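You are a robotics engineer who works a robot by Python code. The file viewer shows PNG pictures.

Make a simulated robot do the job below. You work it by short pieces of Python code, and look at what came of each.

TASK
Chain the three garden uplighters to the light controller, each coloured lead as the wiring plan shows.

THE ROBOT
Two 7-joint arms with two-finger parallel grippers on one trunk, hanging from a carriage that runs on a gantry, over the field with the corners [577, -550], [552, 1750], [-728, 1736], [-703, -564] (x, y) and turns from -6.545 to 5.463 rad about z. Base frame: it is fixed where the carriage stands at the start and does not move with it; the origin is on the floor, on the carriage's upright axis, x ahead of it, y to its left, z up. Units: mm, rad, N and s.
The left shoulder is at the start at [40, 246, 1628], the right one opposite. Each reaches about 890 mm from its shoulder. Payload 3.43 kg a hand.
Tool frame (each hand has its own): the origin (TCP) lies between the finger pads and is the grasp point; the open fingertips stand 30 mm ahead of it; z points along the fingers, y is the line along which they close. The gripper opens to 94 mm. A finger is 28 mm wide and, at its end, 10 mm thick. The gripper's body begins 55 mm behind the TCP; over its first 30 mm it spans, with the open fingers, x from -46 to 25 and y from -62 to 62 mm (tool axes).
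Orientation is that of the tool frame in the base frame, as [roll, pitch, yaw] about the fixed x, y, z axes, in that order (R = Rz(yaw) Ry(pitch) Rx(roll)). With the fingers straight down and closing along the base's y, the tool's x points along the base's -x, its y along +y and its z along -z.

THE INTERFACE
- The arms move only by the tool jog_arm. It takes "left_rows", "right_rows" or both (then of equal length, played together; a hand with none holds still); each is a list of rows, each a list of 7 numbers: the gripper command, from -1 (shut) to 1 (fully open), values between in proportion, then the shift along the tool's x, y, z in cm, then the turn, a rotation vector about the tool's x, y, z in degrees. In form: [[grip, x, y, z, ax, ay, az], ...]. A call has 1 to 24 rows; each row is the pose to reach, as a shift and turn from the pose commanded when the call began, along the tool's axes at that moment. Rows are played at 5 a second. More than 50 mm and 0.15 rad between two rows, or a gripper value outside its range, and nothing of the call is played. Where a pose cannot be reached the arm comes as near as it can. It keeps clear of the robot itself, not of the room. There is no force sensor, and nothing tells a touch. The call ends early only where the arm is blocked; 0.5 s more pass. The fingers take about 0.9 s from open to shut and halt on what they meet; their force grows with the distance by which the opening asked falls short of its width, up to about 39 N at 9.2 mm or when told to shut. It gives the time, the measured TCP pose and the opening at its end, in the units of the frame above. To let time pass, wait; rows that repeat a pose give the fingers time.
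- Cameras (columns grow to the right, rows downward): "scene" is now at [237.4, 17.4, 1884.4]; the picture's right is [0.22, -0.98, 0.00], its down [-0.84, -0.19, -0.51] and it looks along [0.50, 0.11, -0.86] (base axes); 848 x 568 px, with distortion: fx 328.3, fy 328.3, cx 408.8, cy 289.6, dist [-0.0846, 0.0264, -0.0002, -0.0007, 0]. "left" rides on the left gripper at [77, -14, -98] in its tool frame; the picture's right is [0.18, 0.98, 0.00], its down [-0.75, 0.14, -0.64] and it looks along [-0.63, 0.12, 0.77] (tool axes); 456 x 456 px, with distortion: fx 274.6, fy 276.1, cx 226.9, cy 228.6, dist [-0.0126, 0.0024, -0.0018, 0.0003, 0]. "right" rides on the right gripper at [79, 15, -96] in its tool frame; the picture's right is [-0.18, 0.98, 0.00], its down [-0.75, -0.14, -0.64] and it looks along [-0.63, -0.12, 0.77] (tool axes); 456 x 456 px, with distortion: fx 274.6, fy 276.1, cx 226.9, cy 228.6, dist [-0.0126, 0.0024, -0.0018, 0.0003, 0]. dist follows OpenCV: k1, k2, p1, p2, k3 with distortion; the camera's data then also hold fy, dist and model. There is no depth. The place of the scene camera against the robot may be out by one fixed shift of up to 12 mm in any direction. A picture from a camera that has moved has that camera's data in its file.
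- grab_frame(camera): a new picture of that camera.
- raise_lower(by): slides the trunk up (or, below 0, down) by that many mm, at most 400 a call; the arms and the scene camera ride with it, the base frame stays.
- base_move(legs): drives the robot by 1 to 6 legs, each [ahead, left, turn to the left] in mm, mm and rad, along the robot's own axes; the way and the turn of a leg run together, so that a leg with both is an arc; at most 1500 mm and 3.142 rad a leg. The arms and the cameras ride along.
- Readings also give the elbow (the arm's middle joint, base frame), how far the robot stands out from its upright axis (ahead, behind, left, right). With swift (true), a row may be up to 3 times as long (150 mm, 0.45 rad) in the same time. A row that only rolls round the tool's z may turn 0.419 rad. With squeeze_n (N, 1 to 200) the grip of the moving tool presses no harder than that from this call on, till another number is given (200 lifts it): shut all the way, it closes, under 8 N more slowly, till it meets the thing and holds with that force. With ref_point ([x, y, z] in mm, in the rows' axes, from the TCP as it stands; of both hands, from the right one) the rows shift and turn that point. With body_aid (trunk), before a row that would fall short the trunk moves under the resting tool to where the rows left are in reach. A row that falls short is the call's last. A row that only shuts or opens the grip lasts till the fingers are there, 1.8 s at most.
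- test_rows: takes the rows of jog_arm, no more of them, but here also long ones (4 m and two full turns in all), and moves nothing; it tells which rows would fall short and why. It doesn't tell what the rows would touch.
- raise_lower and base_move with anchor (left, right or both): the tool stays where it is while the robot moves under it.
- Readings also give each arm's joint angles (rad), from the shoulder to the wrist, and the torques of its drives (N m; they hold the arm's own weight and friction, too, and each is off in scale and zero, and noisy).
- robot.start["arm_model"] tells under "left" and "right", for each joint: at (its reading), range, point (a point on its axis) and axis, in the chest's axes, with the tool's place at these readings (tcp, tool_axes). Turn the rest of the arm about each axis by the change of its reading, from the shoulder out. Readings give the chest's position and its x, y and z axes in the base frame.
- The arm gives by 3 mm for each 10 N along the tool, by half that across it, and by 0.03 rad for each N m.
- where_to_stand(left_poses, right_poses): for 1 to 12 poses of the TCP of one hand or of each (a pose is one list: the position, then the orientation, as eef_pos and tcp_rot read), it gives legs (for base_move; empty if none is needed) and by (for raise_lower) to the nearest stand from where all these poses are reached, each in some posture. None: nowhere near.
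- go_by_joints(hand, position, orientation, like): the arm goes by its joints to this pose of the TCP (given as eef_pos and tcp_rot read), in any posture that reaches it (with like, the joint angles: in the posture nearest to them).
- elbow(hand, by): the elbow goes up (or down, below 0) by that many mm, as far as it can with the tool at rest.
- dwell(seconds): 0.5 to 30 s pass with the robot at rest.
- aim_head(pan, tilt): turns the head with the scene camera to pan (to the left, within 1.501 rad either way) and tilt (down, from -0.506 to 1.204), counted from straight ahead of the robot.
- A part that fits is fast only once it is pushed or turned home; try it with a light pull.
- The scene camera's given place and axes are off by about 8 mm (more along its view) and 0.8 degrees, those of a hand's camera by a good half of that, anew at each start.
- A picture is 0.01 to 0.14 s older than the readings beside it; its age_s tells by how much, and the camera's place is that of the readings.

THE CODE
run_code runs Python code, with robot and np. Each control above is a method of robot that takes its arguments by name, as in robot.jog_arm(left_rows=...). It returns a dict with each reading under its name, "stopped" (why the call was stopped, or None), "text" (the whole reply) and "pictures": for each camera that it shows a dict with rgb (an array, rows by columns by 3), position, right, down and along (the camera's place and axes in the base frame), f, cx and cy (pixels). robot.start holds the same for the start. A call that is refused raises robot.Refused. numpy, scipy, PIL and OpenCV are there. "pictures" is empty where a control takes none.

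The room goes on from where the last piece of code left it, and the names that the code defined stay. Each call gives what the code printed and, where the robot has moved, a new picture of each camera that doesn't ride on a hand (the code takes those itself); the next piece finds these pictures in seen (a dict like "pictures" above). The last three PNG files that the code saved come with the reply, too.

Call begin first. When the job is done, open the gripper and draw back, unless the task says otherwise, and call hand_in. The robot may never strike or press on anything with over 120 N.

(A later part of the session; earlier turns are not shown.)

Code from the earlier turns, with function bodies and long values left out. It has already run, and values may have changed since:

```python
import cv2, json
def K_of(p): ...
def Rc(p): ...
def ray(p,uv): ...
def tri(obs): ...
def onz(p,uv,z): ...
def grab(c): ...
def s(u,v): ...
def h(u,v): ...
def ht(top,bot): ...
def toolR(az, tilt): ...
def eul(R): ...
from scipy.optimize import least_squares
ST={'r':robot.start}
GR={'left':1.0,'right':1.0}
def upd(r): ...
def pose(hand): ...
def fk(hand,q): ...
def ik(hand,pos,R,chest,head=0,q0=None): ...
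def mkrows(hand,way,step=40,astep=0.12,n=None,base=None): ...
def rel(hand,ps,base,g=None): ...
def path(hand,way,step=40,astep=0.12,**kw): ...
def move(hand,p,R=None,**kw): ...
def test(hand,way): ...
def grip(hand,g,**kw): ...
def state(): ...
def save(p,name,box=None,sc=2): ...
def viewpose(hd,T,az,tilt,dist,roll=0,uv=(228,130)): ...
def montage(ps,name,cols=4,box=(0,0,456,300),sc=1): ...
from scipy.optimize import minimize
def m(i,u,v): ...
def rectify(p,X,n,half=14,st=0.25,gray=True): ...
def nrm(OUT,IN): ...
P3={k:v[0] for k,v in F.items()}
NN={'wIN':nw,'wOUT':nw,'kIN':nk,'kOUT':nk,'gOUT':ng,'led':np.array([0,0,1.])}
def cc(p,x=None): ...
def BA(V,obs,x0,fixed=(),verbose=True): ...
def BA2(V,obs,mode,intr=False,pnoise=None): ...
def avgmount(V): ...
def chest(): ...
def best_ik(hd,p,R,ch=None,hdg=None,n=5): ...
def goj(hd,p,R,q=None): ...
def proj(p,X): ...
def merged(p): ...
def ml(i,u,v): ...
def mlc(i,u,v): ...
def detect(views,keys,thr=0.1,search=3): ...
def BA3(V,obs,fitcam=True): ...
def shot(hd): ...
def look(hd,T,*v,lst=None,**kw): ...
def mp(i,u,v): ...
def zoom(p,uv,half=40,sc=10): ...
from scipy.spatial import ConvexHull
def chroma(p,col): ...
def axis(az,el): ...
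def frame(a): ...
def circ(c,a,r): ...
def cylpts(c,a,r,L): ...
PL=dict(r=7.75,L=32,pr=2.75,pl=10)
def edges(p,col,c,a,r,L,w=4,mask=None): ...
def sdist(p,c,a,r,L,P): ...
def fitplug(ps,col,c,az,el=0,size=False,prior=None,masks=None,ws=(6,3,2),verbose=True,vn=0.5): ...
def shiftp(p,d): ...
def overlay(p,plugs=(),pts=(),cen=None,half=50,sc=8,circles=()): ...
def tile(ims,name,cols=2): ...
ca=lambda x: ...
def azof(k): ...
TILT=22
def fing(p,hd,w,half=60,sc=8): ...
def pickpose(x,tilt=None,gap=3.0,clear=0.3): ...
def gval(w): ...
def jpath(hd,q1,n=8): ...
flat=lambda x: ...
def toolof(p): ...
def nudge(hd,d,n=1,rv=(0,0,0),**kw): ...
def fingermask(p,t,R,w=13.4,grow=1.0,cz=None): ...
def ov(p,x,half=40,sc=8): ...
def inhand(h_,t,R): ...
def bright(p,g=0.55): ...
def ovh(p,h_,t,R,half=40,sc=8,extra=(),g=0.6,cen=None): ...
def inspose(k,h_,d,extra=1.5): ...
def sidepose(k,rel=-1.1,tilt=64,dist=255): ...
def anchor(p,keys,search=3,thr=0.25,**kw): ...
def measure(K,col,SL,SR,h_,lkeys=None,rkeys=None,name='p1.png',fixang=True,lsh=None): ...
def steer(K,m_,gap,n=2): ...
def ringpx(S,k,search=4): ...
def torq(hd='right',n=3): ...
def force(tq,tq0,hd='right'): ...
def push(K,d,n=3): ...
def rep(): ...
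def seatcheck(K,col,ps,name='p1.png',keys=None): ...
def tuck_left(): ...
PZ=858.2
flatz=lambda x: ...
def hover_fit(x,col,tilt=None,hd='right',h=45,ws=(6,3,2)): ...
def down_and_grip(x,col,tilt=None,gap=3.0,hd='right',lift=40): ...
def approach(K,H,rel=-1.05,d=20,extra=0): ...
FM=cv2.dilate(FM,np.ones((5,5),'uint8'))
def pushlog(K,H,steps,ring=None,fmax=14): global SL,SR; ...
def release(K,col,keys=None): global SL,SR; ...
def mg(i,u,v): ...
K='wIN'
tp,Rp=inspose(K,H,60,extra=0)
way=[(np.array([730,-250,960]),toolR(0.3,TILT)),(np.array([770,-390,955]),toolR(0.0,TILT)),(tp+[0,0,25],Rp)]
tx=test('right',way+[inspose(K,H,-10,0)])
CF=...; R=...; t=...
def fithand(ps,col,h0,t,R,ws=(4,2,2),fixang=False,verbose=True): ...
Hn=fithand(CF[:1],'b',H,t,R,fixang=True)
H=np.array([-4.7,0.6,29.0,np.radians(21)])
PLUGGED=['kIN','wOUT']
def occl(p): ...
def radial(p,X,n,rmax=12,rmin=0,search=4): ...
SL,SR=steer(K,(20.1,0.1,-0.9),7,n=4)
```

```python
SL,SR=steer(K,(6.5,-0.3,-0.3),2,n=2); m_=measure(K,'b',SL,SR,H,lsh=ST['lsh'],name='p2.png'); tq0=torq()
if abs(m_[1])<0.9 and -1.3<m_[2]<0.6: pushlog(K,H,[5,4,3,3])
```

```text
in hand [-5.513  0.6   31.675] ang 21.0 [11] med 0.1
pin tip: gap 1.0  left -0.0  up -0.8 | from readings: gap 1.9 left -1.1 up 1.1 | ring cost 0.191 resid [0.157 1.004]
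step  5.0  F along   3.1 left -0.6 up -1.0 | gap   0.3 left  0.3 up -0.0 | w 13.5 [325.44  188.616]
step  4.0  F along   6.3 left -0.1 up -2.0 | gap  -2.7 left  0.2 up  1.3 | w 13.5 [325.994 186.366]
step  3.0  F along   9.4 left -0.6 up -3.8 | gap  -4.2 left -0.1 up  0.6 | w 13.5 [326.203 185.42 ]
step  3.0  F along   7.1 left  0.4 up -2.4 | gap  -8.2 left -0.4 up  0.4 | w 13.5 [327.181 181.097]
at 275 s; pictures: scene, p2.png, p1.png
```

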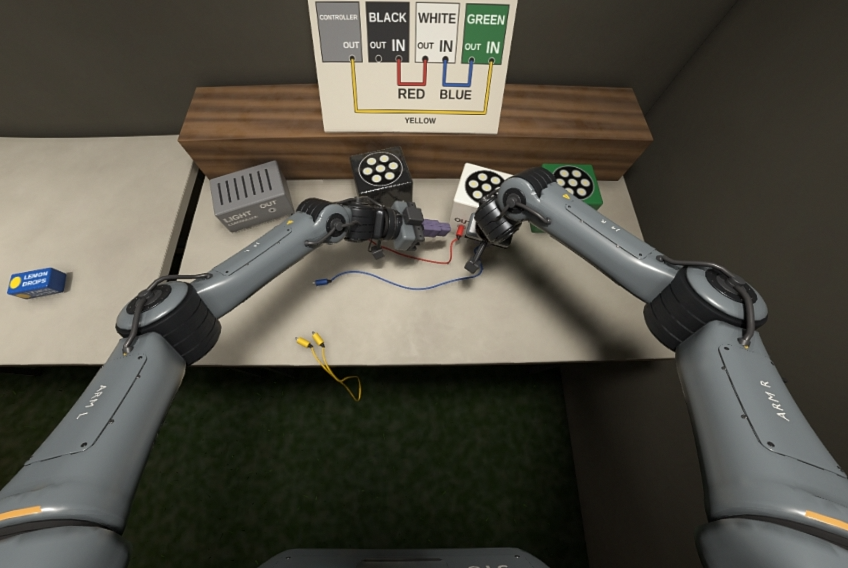

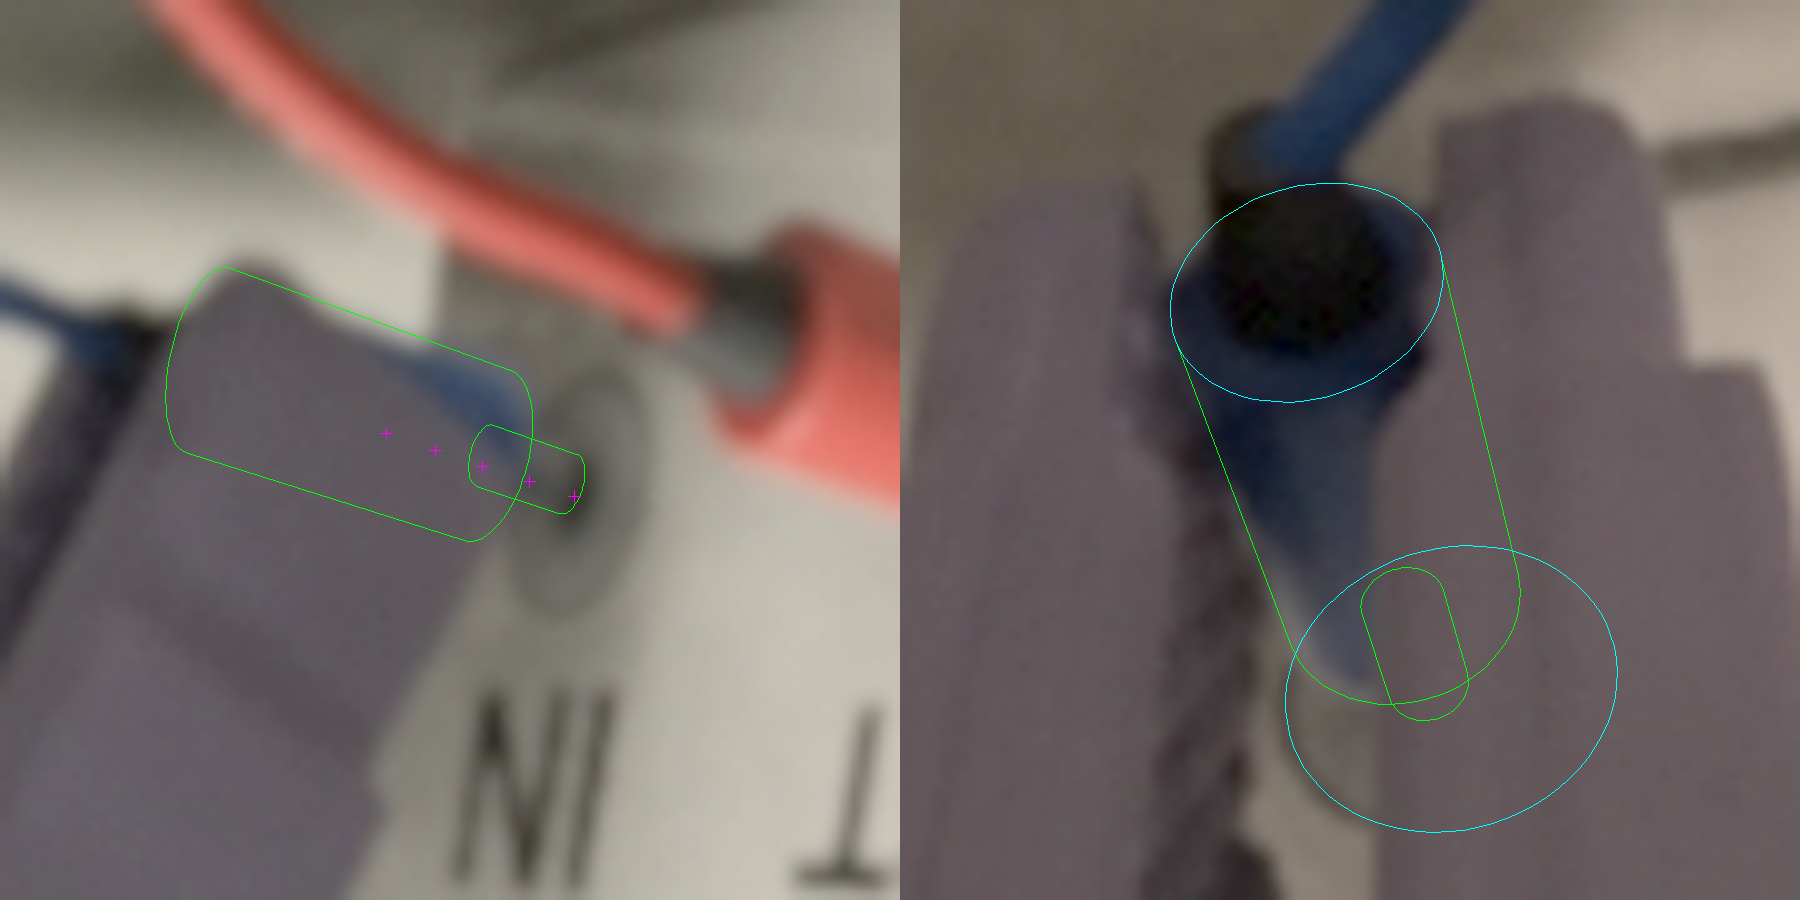

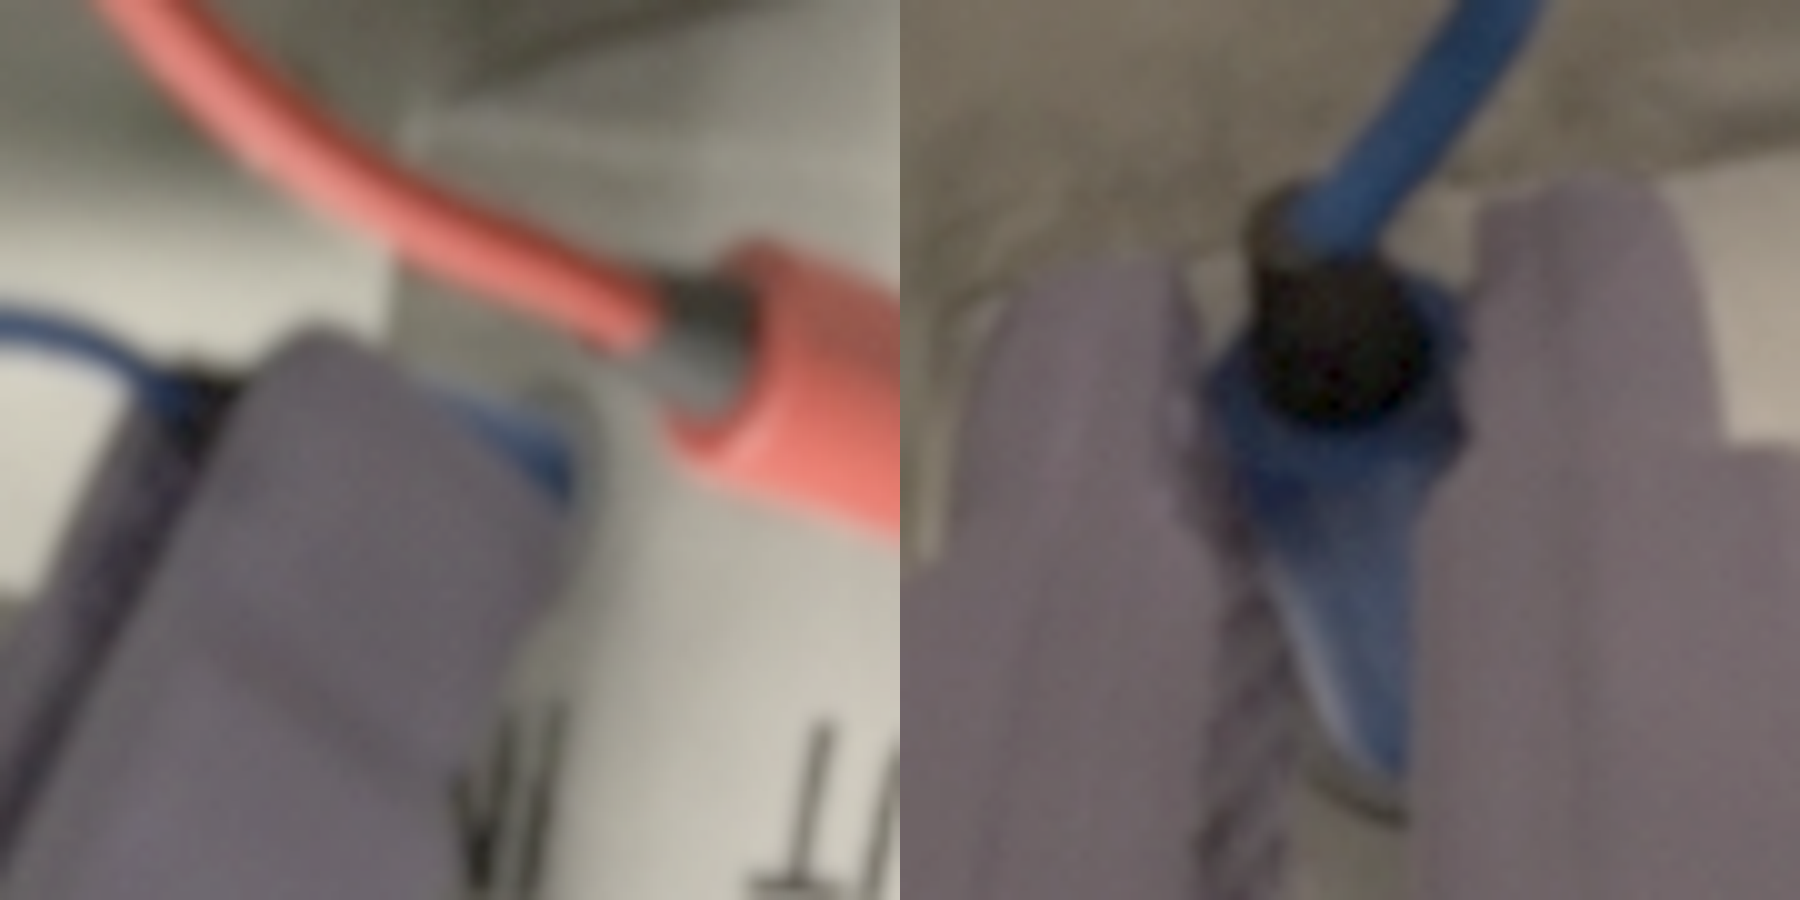

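```python
pushlog(K,H,[2,-5,-3.5,2.5])
PLUGGED.append(K); release(K,'b')
```

```text
step  2.0  F along  10.9 left  0.1 up -4.1 | gap  -8.4 left -0.4 up  0.2 | w 13.5 [327.06  181.389]
step -5.0  F along   3.7 left -0.6 up -0.5 | gap  -8.5 left -0.7 up  0.5 | w 13.5 [326.999 181.158]
step -3.5  F along  -2.2 left -1.3 up  1.6 | gap  -8.3 left -0.5 up -0.0 | w 13.5 [326.883 181.002]
step  2.5  F along   1.4 left  0.1 up -3.0 | gap  -8.3 left -0.4 up -0.1 | w 13.5 [326.93  181.161]
open 31.6
   left wOUT shift px [-2.075  5.777] 0.202
   right wOUT shift px [-0.273  0.241] 0.047
plug c [ 896.029 -334.499  894.032] az -0.291 el 0.218 r 7.00 L 27.60 n [18, 52] med 0.27 shifts [-0.005  0.005  0.003 -0.006]
front face gap -0.04
at 284 s; pictures: scene, p1.png
```

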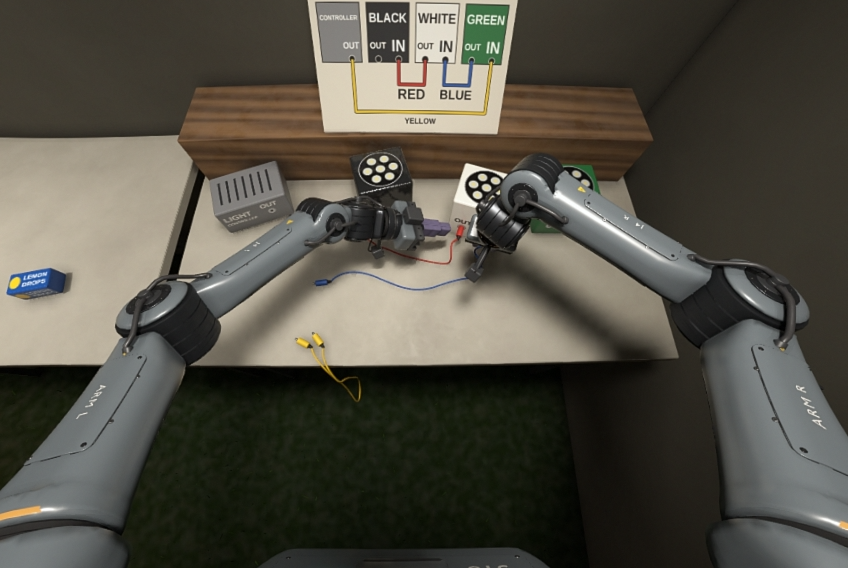

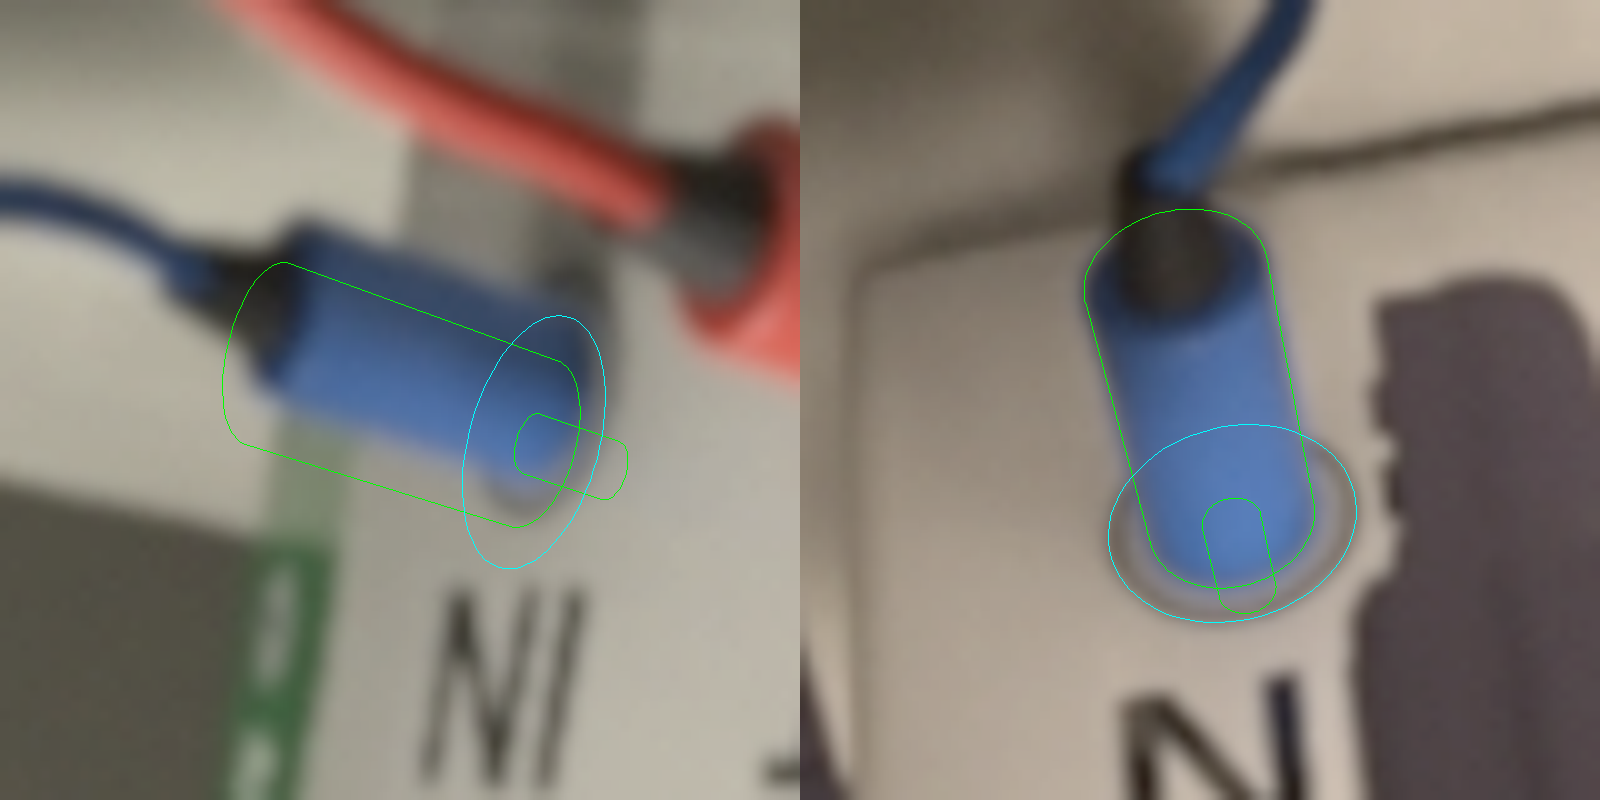

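```python
tuck_left()
move('right',[760,-250,1030],toolR(0.6,TILT))
Sx=dict(grab('scene')); Sx['cam']='scene'
def blob(p,col,thr,box):
    C_=chroma(p,col); m_=(C_>thr).astype('uint8'); m_=cv2.morphologyEx(m_,cv2.MORPH_OPEN,np.ones((4,4),'uint8'))
    n,lab,st,cen=cv2.connectedComponentsWithStats(m_); return [(cen[i],st[i,4]) for i in range(1,n) if box[0]<cen[i][0]<box[2] and box[1]<cen[i][1]<box[3]]
for c_,a_ in blob(Sx,'b',50,(200,180,700,400)): print('b',c_,a_,onz(Sx,c_,PZ))
for c_,a_ in blob(Sx,'y',90,(200,180,700,400)): print('y',c_,a_,onz(Sx,c_,PZ))
for c_,a_ in blob(Sx,'r',70,(200,180,700,400)): print('r',c_,a_,onz(Sx,c_,895.5))
print(P3['kIN']+NN['kIN']*14,P3['wOUT']+NN['wOUT']*14)
save(Sx,'p2.png',box=(150,130,700,420),sc=2.5)
```

```text
b [322.017 282.672] 58 [801.76   76.167 858.2  ]
y [318.042 339.958] 48 [657.676  71.777 858.2  ]
y [303. 343.] 49 [650.17  106.451 858.2  ]
r [401.468 214.085] 47 [ 976.95  -119.932  895.5  ]
r [460.705 231.136] 44 [ 926.893 -269.111  895.5  ]
[ 964.625 -129.988  895.468] [ 914.141 -277.393  895.458]
at 290 s; pictures: scene, p2.png
```

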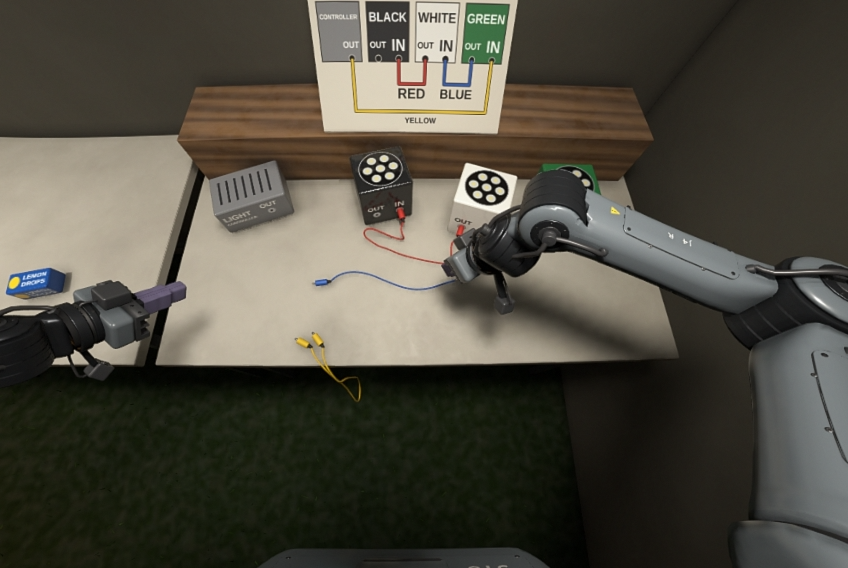

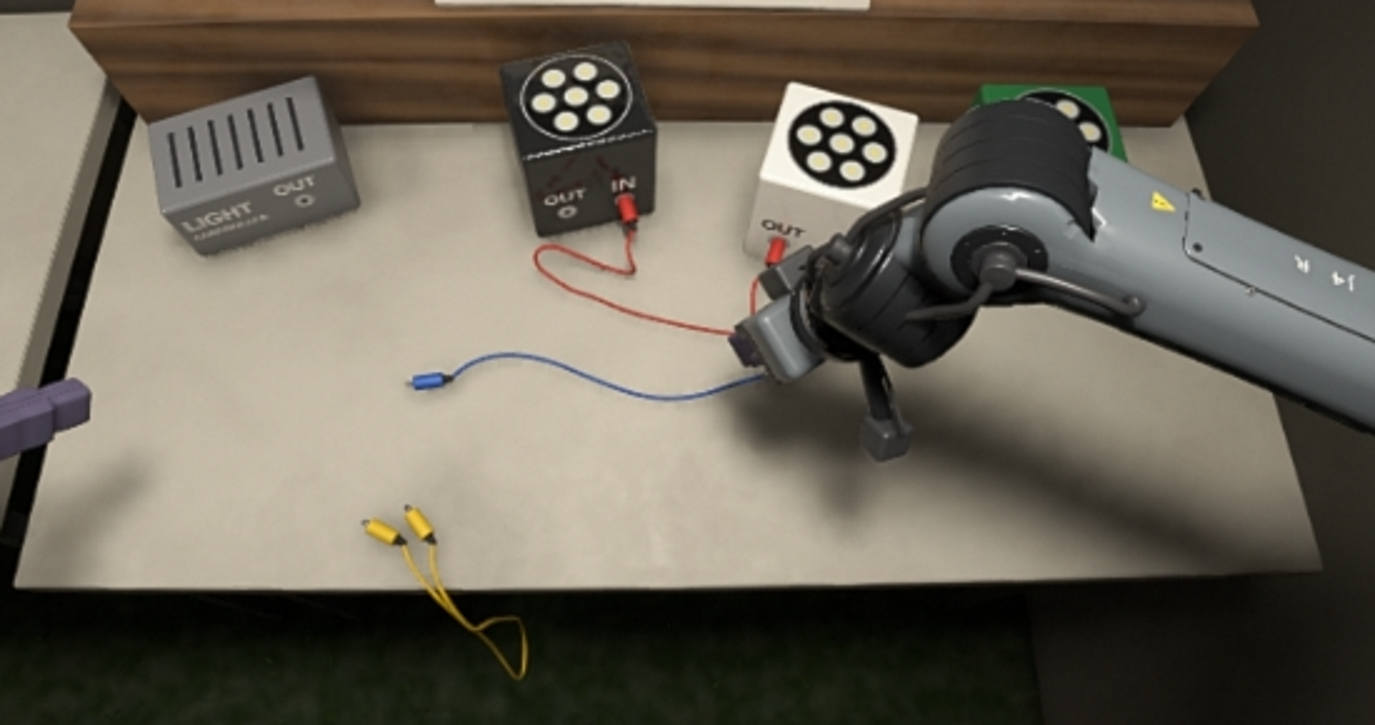

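```python
b1=np.array([789,66.5,PZ,1.68,0,7,27.6])
r=upd(robot.base_move(legs=[[0,0,0.45]]))
t,R=pickpose(b1,clear=0); way=[(t+[0,0,120],R)]; tx=test('right',way+[(t,R)]); print(tx)
if tx.startswith('every'):
    path('right',way); upd(robot.dwell(seconds=0.5)); S=shot('right')
    b1=fitplug([cc(S)],'b',b1[:3],b1[3],prior=flatz,ws=(8,5,3,2))
    im=overlay(cc(S),[ca(b1)],half=60,sc=7)
    b1,S=hover_fit(b1,'b'); tile([im,overlay(cc(S),[ca(b1)],half=60,sc=7)],'p1.png'); state()
```

```text
every row is in reach
plug c [791.392  65.282 858.175] az 1.715 el -0.000 r 6.99 L 27.60 n [65] med 0.28 shifts [-0.002 -0.053]
plug c [791.143  64.591 858.156] az 1.718 el -0.000 r 6.99 L 27.60 n [66] med 0.27 shifts [-0.004 -0.074]
time 294.9; robot x, y, heading [267.8, -139.5, 0.458]; chest position [269.0, -140.5, 1361.1]; stands out [601.0, 94.0, 647.0, 431.0]; 
left [451.1, 393.7, 1103.1] [3.132, 0.837, 2.994] 0.1 q [0.78, 1.883, -1.274, 2.246, -0.25, 0.089, 1.337] elb [9.5, 375.7, 1419.8]
right [792.7, 51.0, 927.8] [-3.139, 0.392, -1.418] 31.6 q [1.21, 0.435, -1.578, 1.318, -0.97, -0.105, 1.087] elb [731.3, -313.2, 1247.5]
at 295 s; pictures: scene, p1.png
```

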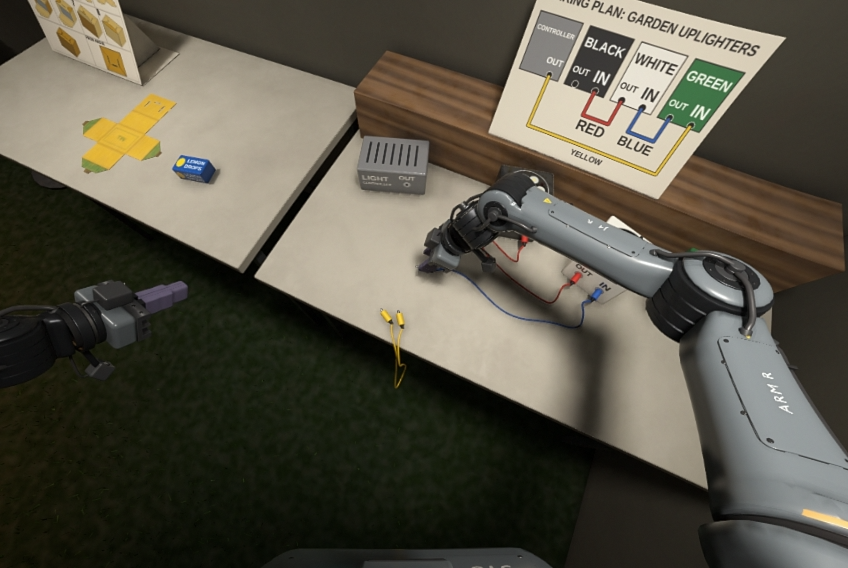

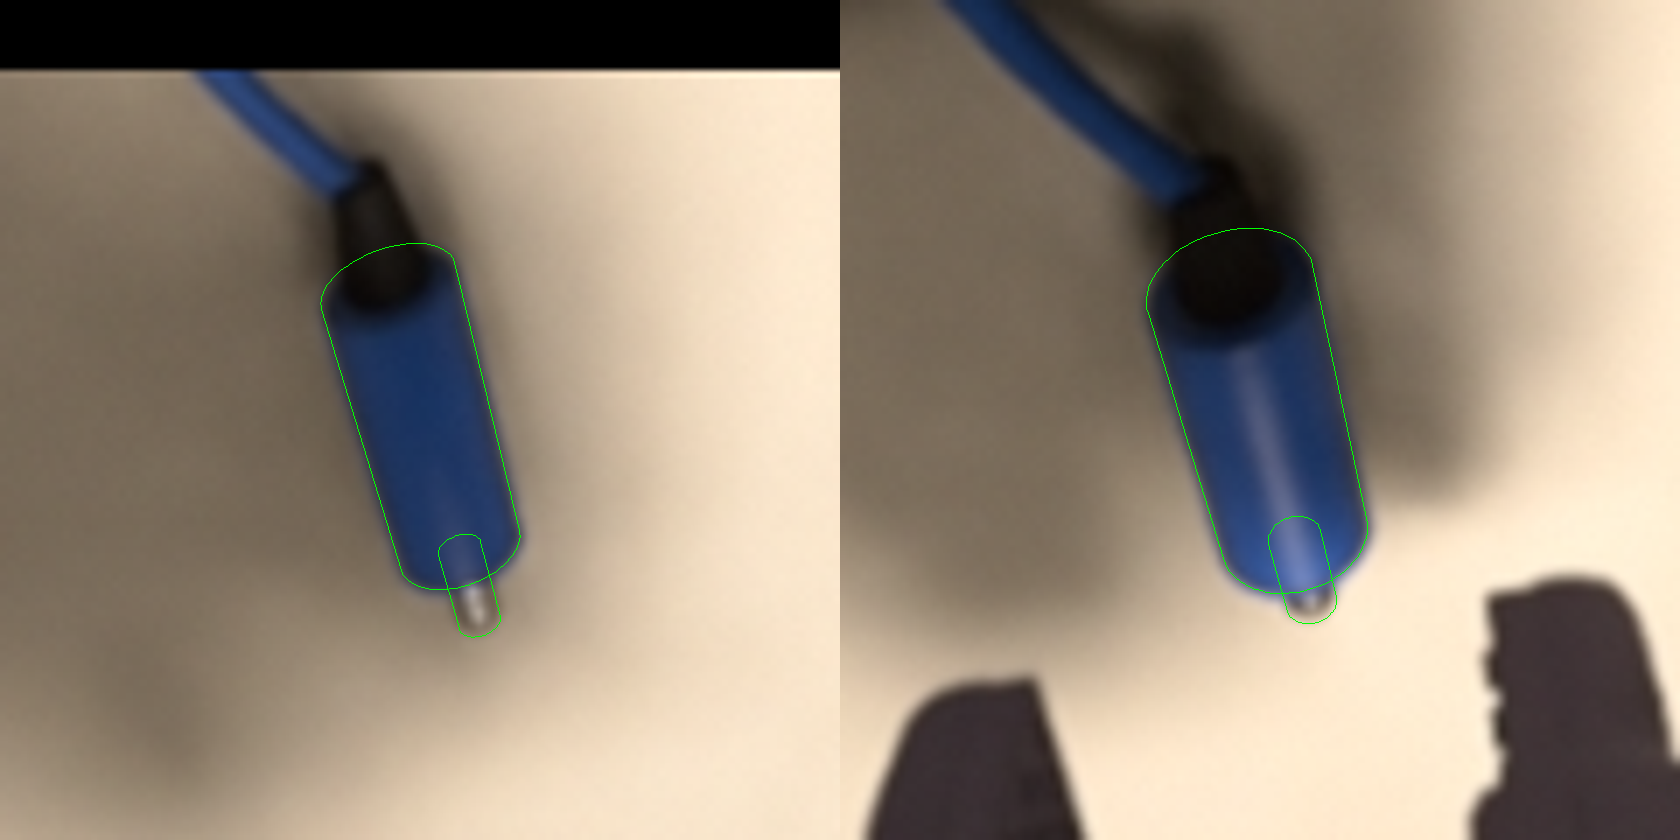

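```python
down_and_grip(b1,'b',lift=30)
K='gOUT'; H=np.array([-4.7,0.6,29.2,np.radians(21)]); t,R=pose('right')
if 11.5<ST['r']['right_grip_width']<14.5:
    way=[(np.array([780,0,955]),R),(np.array([730,-220,970]),toolR(0.9,TILT))]
    tx=test('right',way); print(tx)
    if tx.startswith('every'):
        path('right',way,step=20,astep=0.1)
        r=upd(robot.base_move(legs=[[0,0,-0.455],[0,-80,0]],anchor='right')); state()
        tp,Rp=inspose(K,H,60,extra=0); print(tp)
        way=[(np.array([740,-430,965]),toolR(0.3,TILT)),(tp+[0,0,25],Rp)]
        tx=test('right',way+[inspose(K,H,-10,0)]); print(tx)
        if tx.startswith('every'): path('right',way,step=20,astep=0.1); state()
```

```text
plug c [791.433  64.261 858.158] az 1.716 el -0.000 r 6.99 L 27.60 n [66] med 0.37 shifts [-0.005 -0.071]
at [794.149  52.313 883.483] wanted [793.368  50.983 884.06 ]
grip 12.9
lifted 12.9
every row is in reach
time 310.1; robot x, y, heading [268.7, -221.8, -0.001]; chest position [270.2, -219.8, 1361.7]; stands out [499.0, 94.0, 647.0, 424.0]; 
left [666.6, 181.0, 1101.9] [3.13, 0.838, 2.541] 0.1 q [0.778, 1.881, -1.276, 2.246, -0.248, 0.087, 1.335] elb [260.4, 359.0, 1424.6]
right [730.4, -220.4, 970.9] [-3.141, 0.384, -2.244] 12.9 q [1.169, 0.436, -1.52, 1.759, -1.112, -0.503, 1.801] elb [601.2, -579.2, 1239.3]
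[ 836.203 -512.613  921.376]
every row is in reach
time 314.1; robot x, y, heading [268.7, -221.9, -0.001]; chest position [267.6, -219.6, 1361.9]; stands out [590.0, 94.0, 647.0, 560.0]; 
left [666.5, 180.6, 1101.8] [3.132, 0.838, 2.541] 0.1 q [0.78, 1.883, -1.274, 2.246, -0.25, 0.089, 1.337] elb [263.3, 360.0, 1421.4]
right [835.7, -514.6, 946.5] [-3.139, 0.374, -3.124] 12.9 q [1.108, 0.869, -1.414, 1.567, -1.025, -0.494, 2.068] elb [529.4, -702.2, 1258.4]
at 314 s; pictures: scene, p1.png
```

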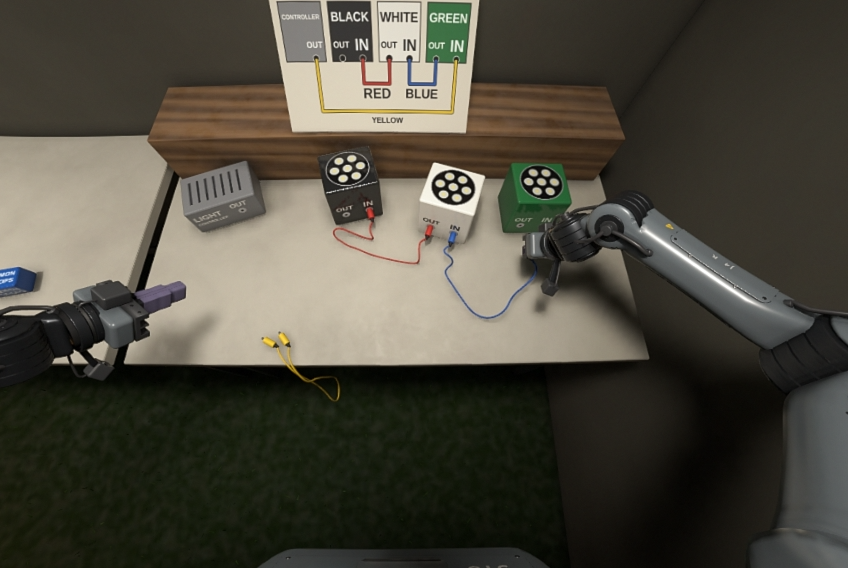

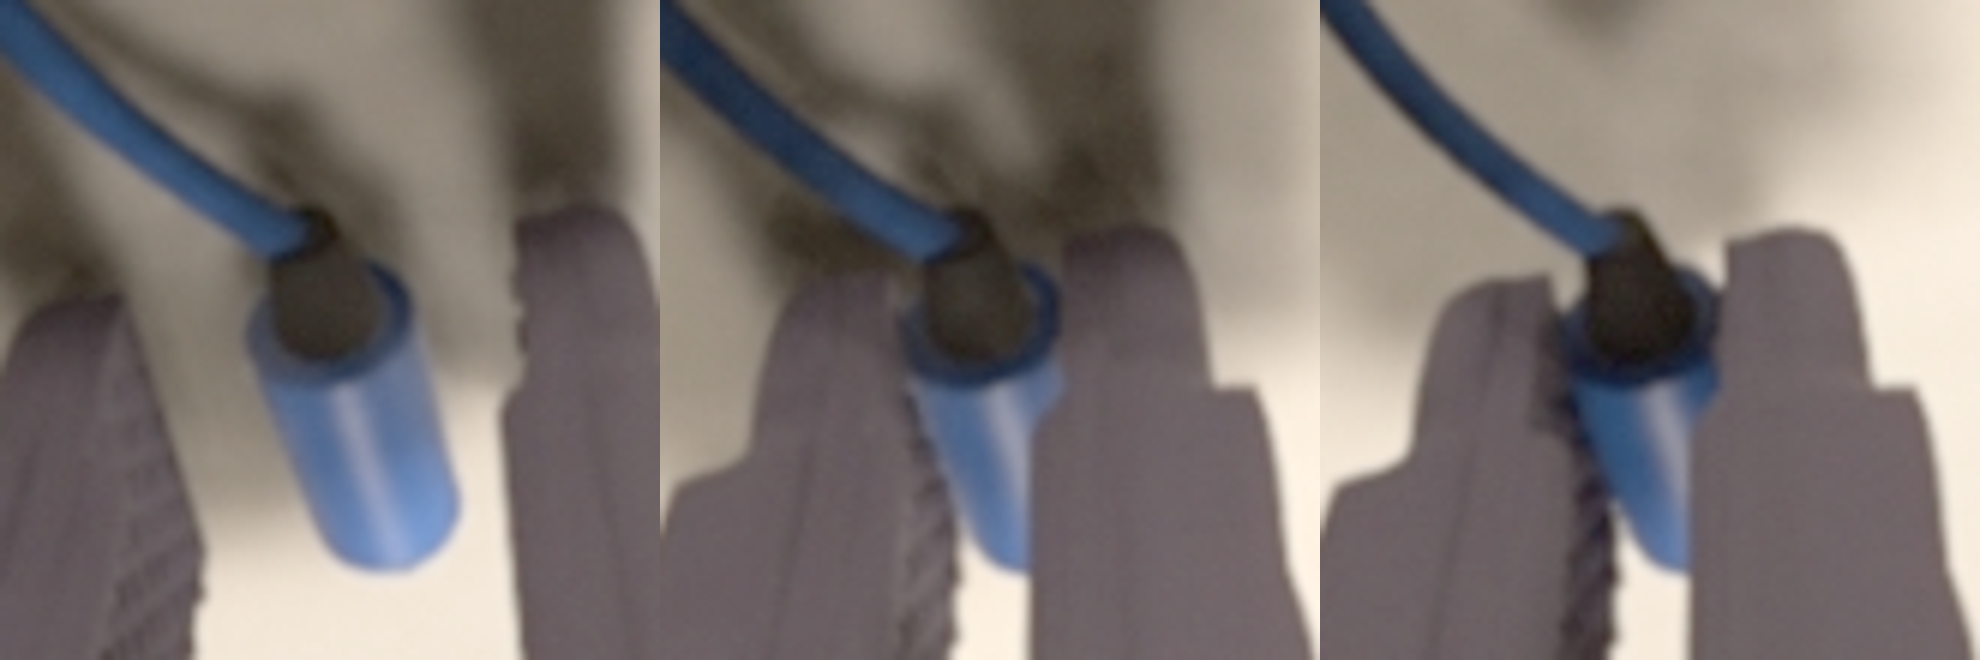

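```python
r=upd(robot.elbow(hand='right',by=-100)); state()
if ST['r']['stands out'][3]<545:
    r=upd(robot.base_move(legs=[[0,-80,0]],anchor='right'))
t,R=pose('right'); tip=t+R[:,2]*28
move('left',[700,-130,1040],toolR(-1.1,58))
VF=[]; look('left',tip,azof(K)-1.3,64,255,0,lst=VF,uv=(228,100)); state()
SR=shot('right'); t,R=toolof(SR); CF=[cc(VF[0]),cc(SR)]
H=np.array([-2.5,0.6,28.3,np.radians(21)])
fithand(CF[:1],'b',H,t,R); Hn=fithand(CF[:1],'b',H,t,R,fixang=True); tile([ovh(CF[0],Hn,t,R,sc=10),ovh(CF[1],H,t,R,sc=10)],'p1.png')
```

```text
time 315.7; robot x, y, heading [268.7, -221.9, -0.001]; chest position [269.8, -219.5, 1362.9]; stands out [590.0, 94.0, 647.0, 535.0]; 
left [666.5, 180.9, 1101.1] [3.132, 0.838, 2.541] 0.1 q [0.778, 1.883, -1.276, 2.246, -0.248, 0.089, 1.337] elb [261.5, 357.8, 1421.3]
right [836.9, -514.1, 946.1] [3.141, 0.371, -3.124] 12.9 q [0.649, 0.705, -0.658, 1.51, -1.265, -0.801, 1.784] elb [491.4, -671.2, 1158.9]
(np.float64(-1.2837135267982627), 64, 255, 0) [ 812.81  -390.473  997.082] [0.923, 0.421, -1.351, 1.443, -0.421, 0.047, 0.899] [569.3, 59.2, 1173.3]
time 322.5; robot x, y, heading [267.9, -296.9, 0.006]; chest position [268.2, -300.5, 1361.9]; stands out [590.0, 94.0, 434.0, 490.0]; 
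left [812.6, -390.7, 996.9] [3.141, 1.117, 1.852] 0.1 q [0.923, 0.421, -1.351, 1.443, -0.421, 0.047, 0.899] elb [569.3, 59.2, 1173.3]
right [835.6, -514.1, 947.2] [3.141, 0.373, -3.125] 12.9 q [0.691, 0.552, -0.716, 1.506, -1.328, -0.923, 1.918] elb [520.3, -708.3, 1146.1]
in hand [-0.711  0.6   31.055] ang 13.6 [12] med 0.16
in hand [-0.976  0.6   30.083] ang 21.0 [12] med 0.42
at 323 s; pictures: scene, p1.png
```

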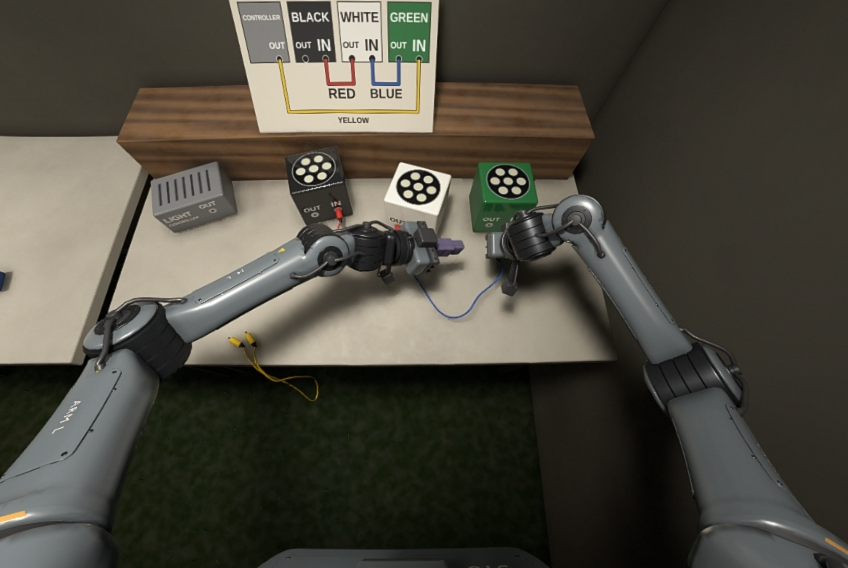

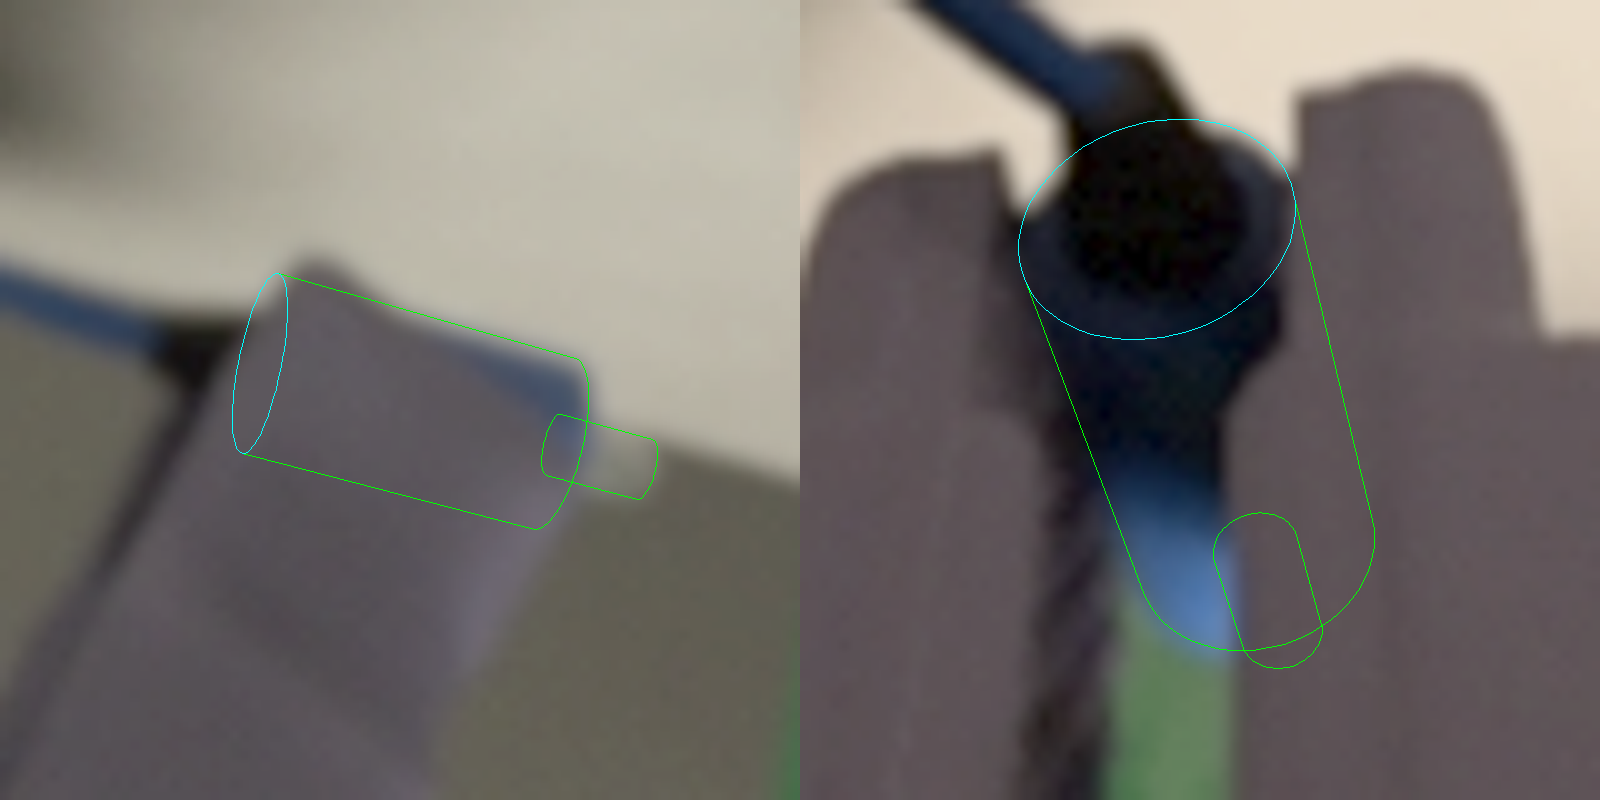

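```python
H=np.array([-2.6,0.6,28.6,np.radians(20.5)])
SL,SR=approach(K,H,-1.1)
if SL is not None:
    montage([SL,SR],'p3.png',cols=2,sc=2); m_=measure(K,'b',SL,SR,H,lkeys=[K],name='p2.png')
    if abs(m_[1])<3 and abs(m_[2])<3:
        SL,SR=steer(K,(m_[0],m_[1],m_[2]+0.5),8,n=4); m_=measure(K,'b',SL,SR,H,lkeys=[K])
```

```text
[ 868.135 -397.012  972.556] every row is in reach every row is in reach
time 325.5; robot x, y, heading [267.9, -296.9, 0.006]; chest position [268.2, -300.6, 1361.9]; stands out [632.0, 94.0, 399.0, 467.0]; 
left [869.7, -396.9, 973.4] [-3.138, 1.117, 2.059] 0.1 q [0.885, 0.307, -1.316, 1.255, -0.316, -0.038, 0.899] elb [569.4, 18.2, 1156.4]
right [877.7, -511.5, 921.1] [3.141, 0.36, -3.123] 12.9 q [0.759, 0.48, -0.768, 1.272, -1.155, -0.885, 1.712] elb [539.6, -680.8, 1153.5]
   left gOUT shift px [ 1.462 -0.233] 0.046
in hand [-2.485  0.6   28.891] ang 20.5 [10] med 0.08
pin tip: gap 20.4  left -0.4  up -1.0 | from readings: gap 20.8 left 0.5 up -0.5 | ring cost 0.015 resid [0.138 0.95 ]
   left gOUT shift px [ 0.428 -0.583] 0.032
in hand [-2.855  0.6   28.881] ang 20.5 [9] med 0.17
pin tip: gap 7.1  left 0.4  up -1.4 | from readings: gap 8.0 left 1.4 up -1.0 | ring cost 0.009 resid [0.109 0.726]
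at 327 s; pictures: scene, p3.png, p2.png, p1.png
```

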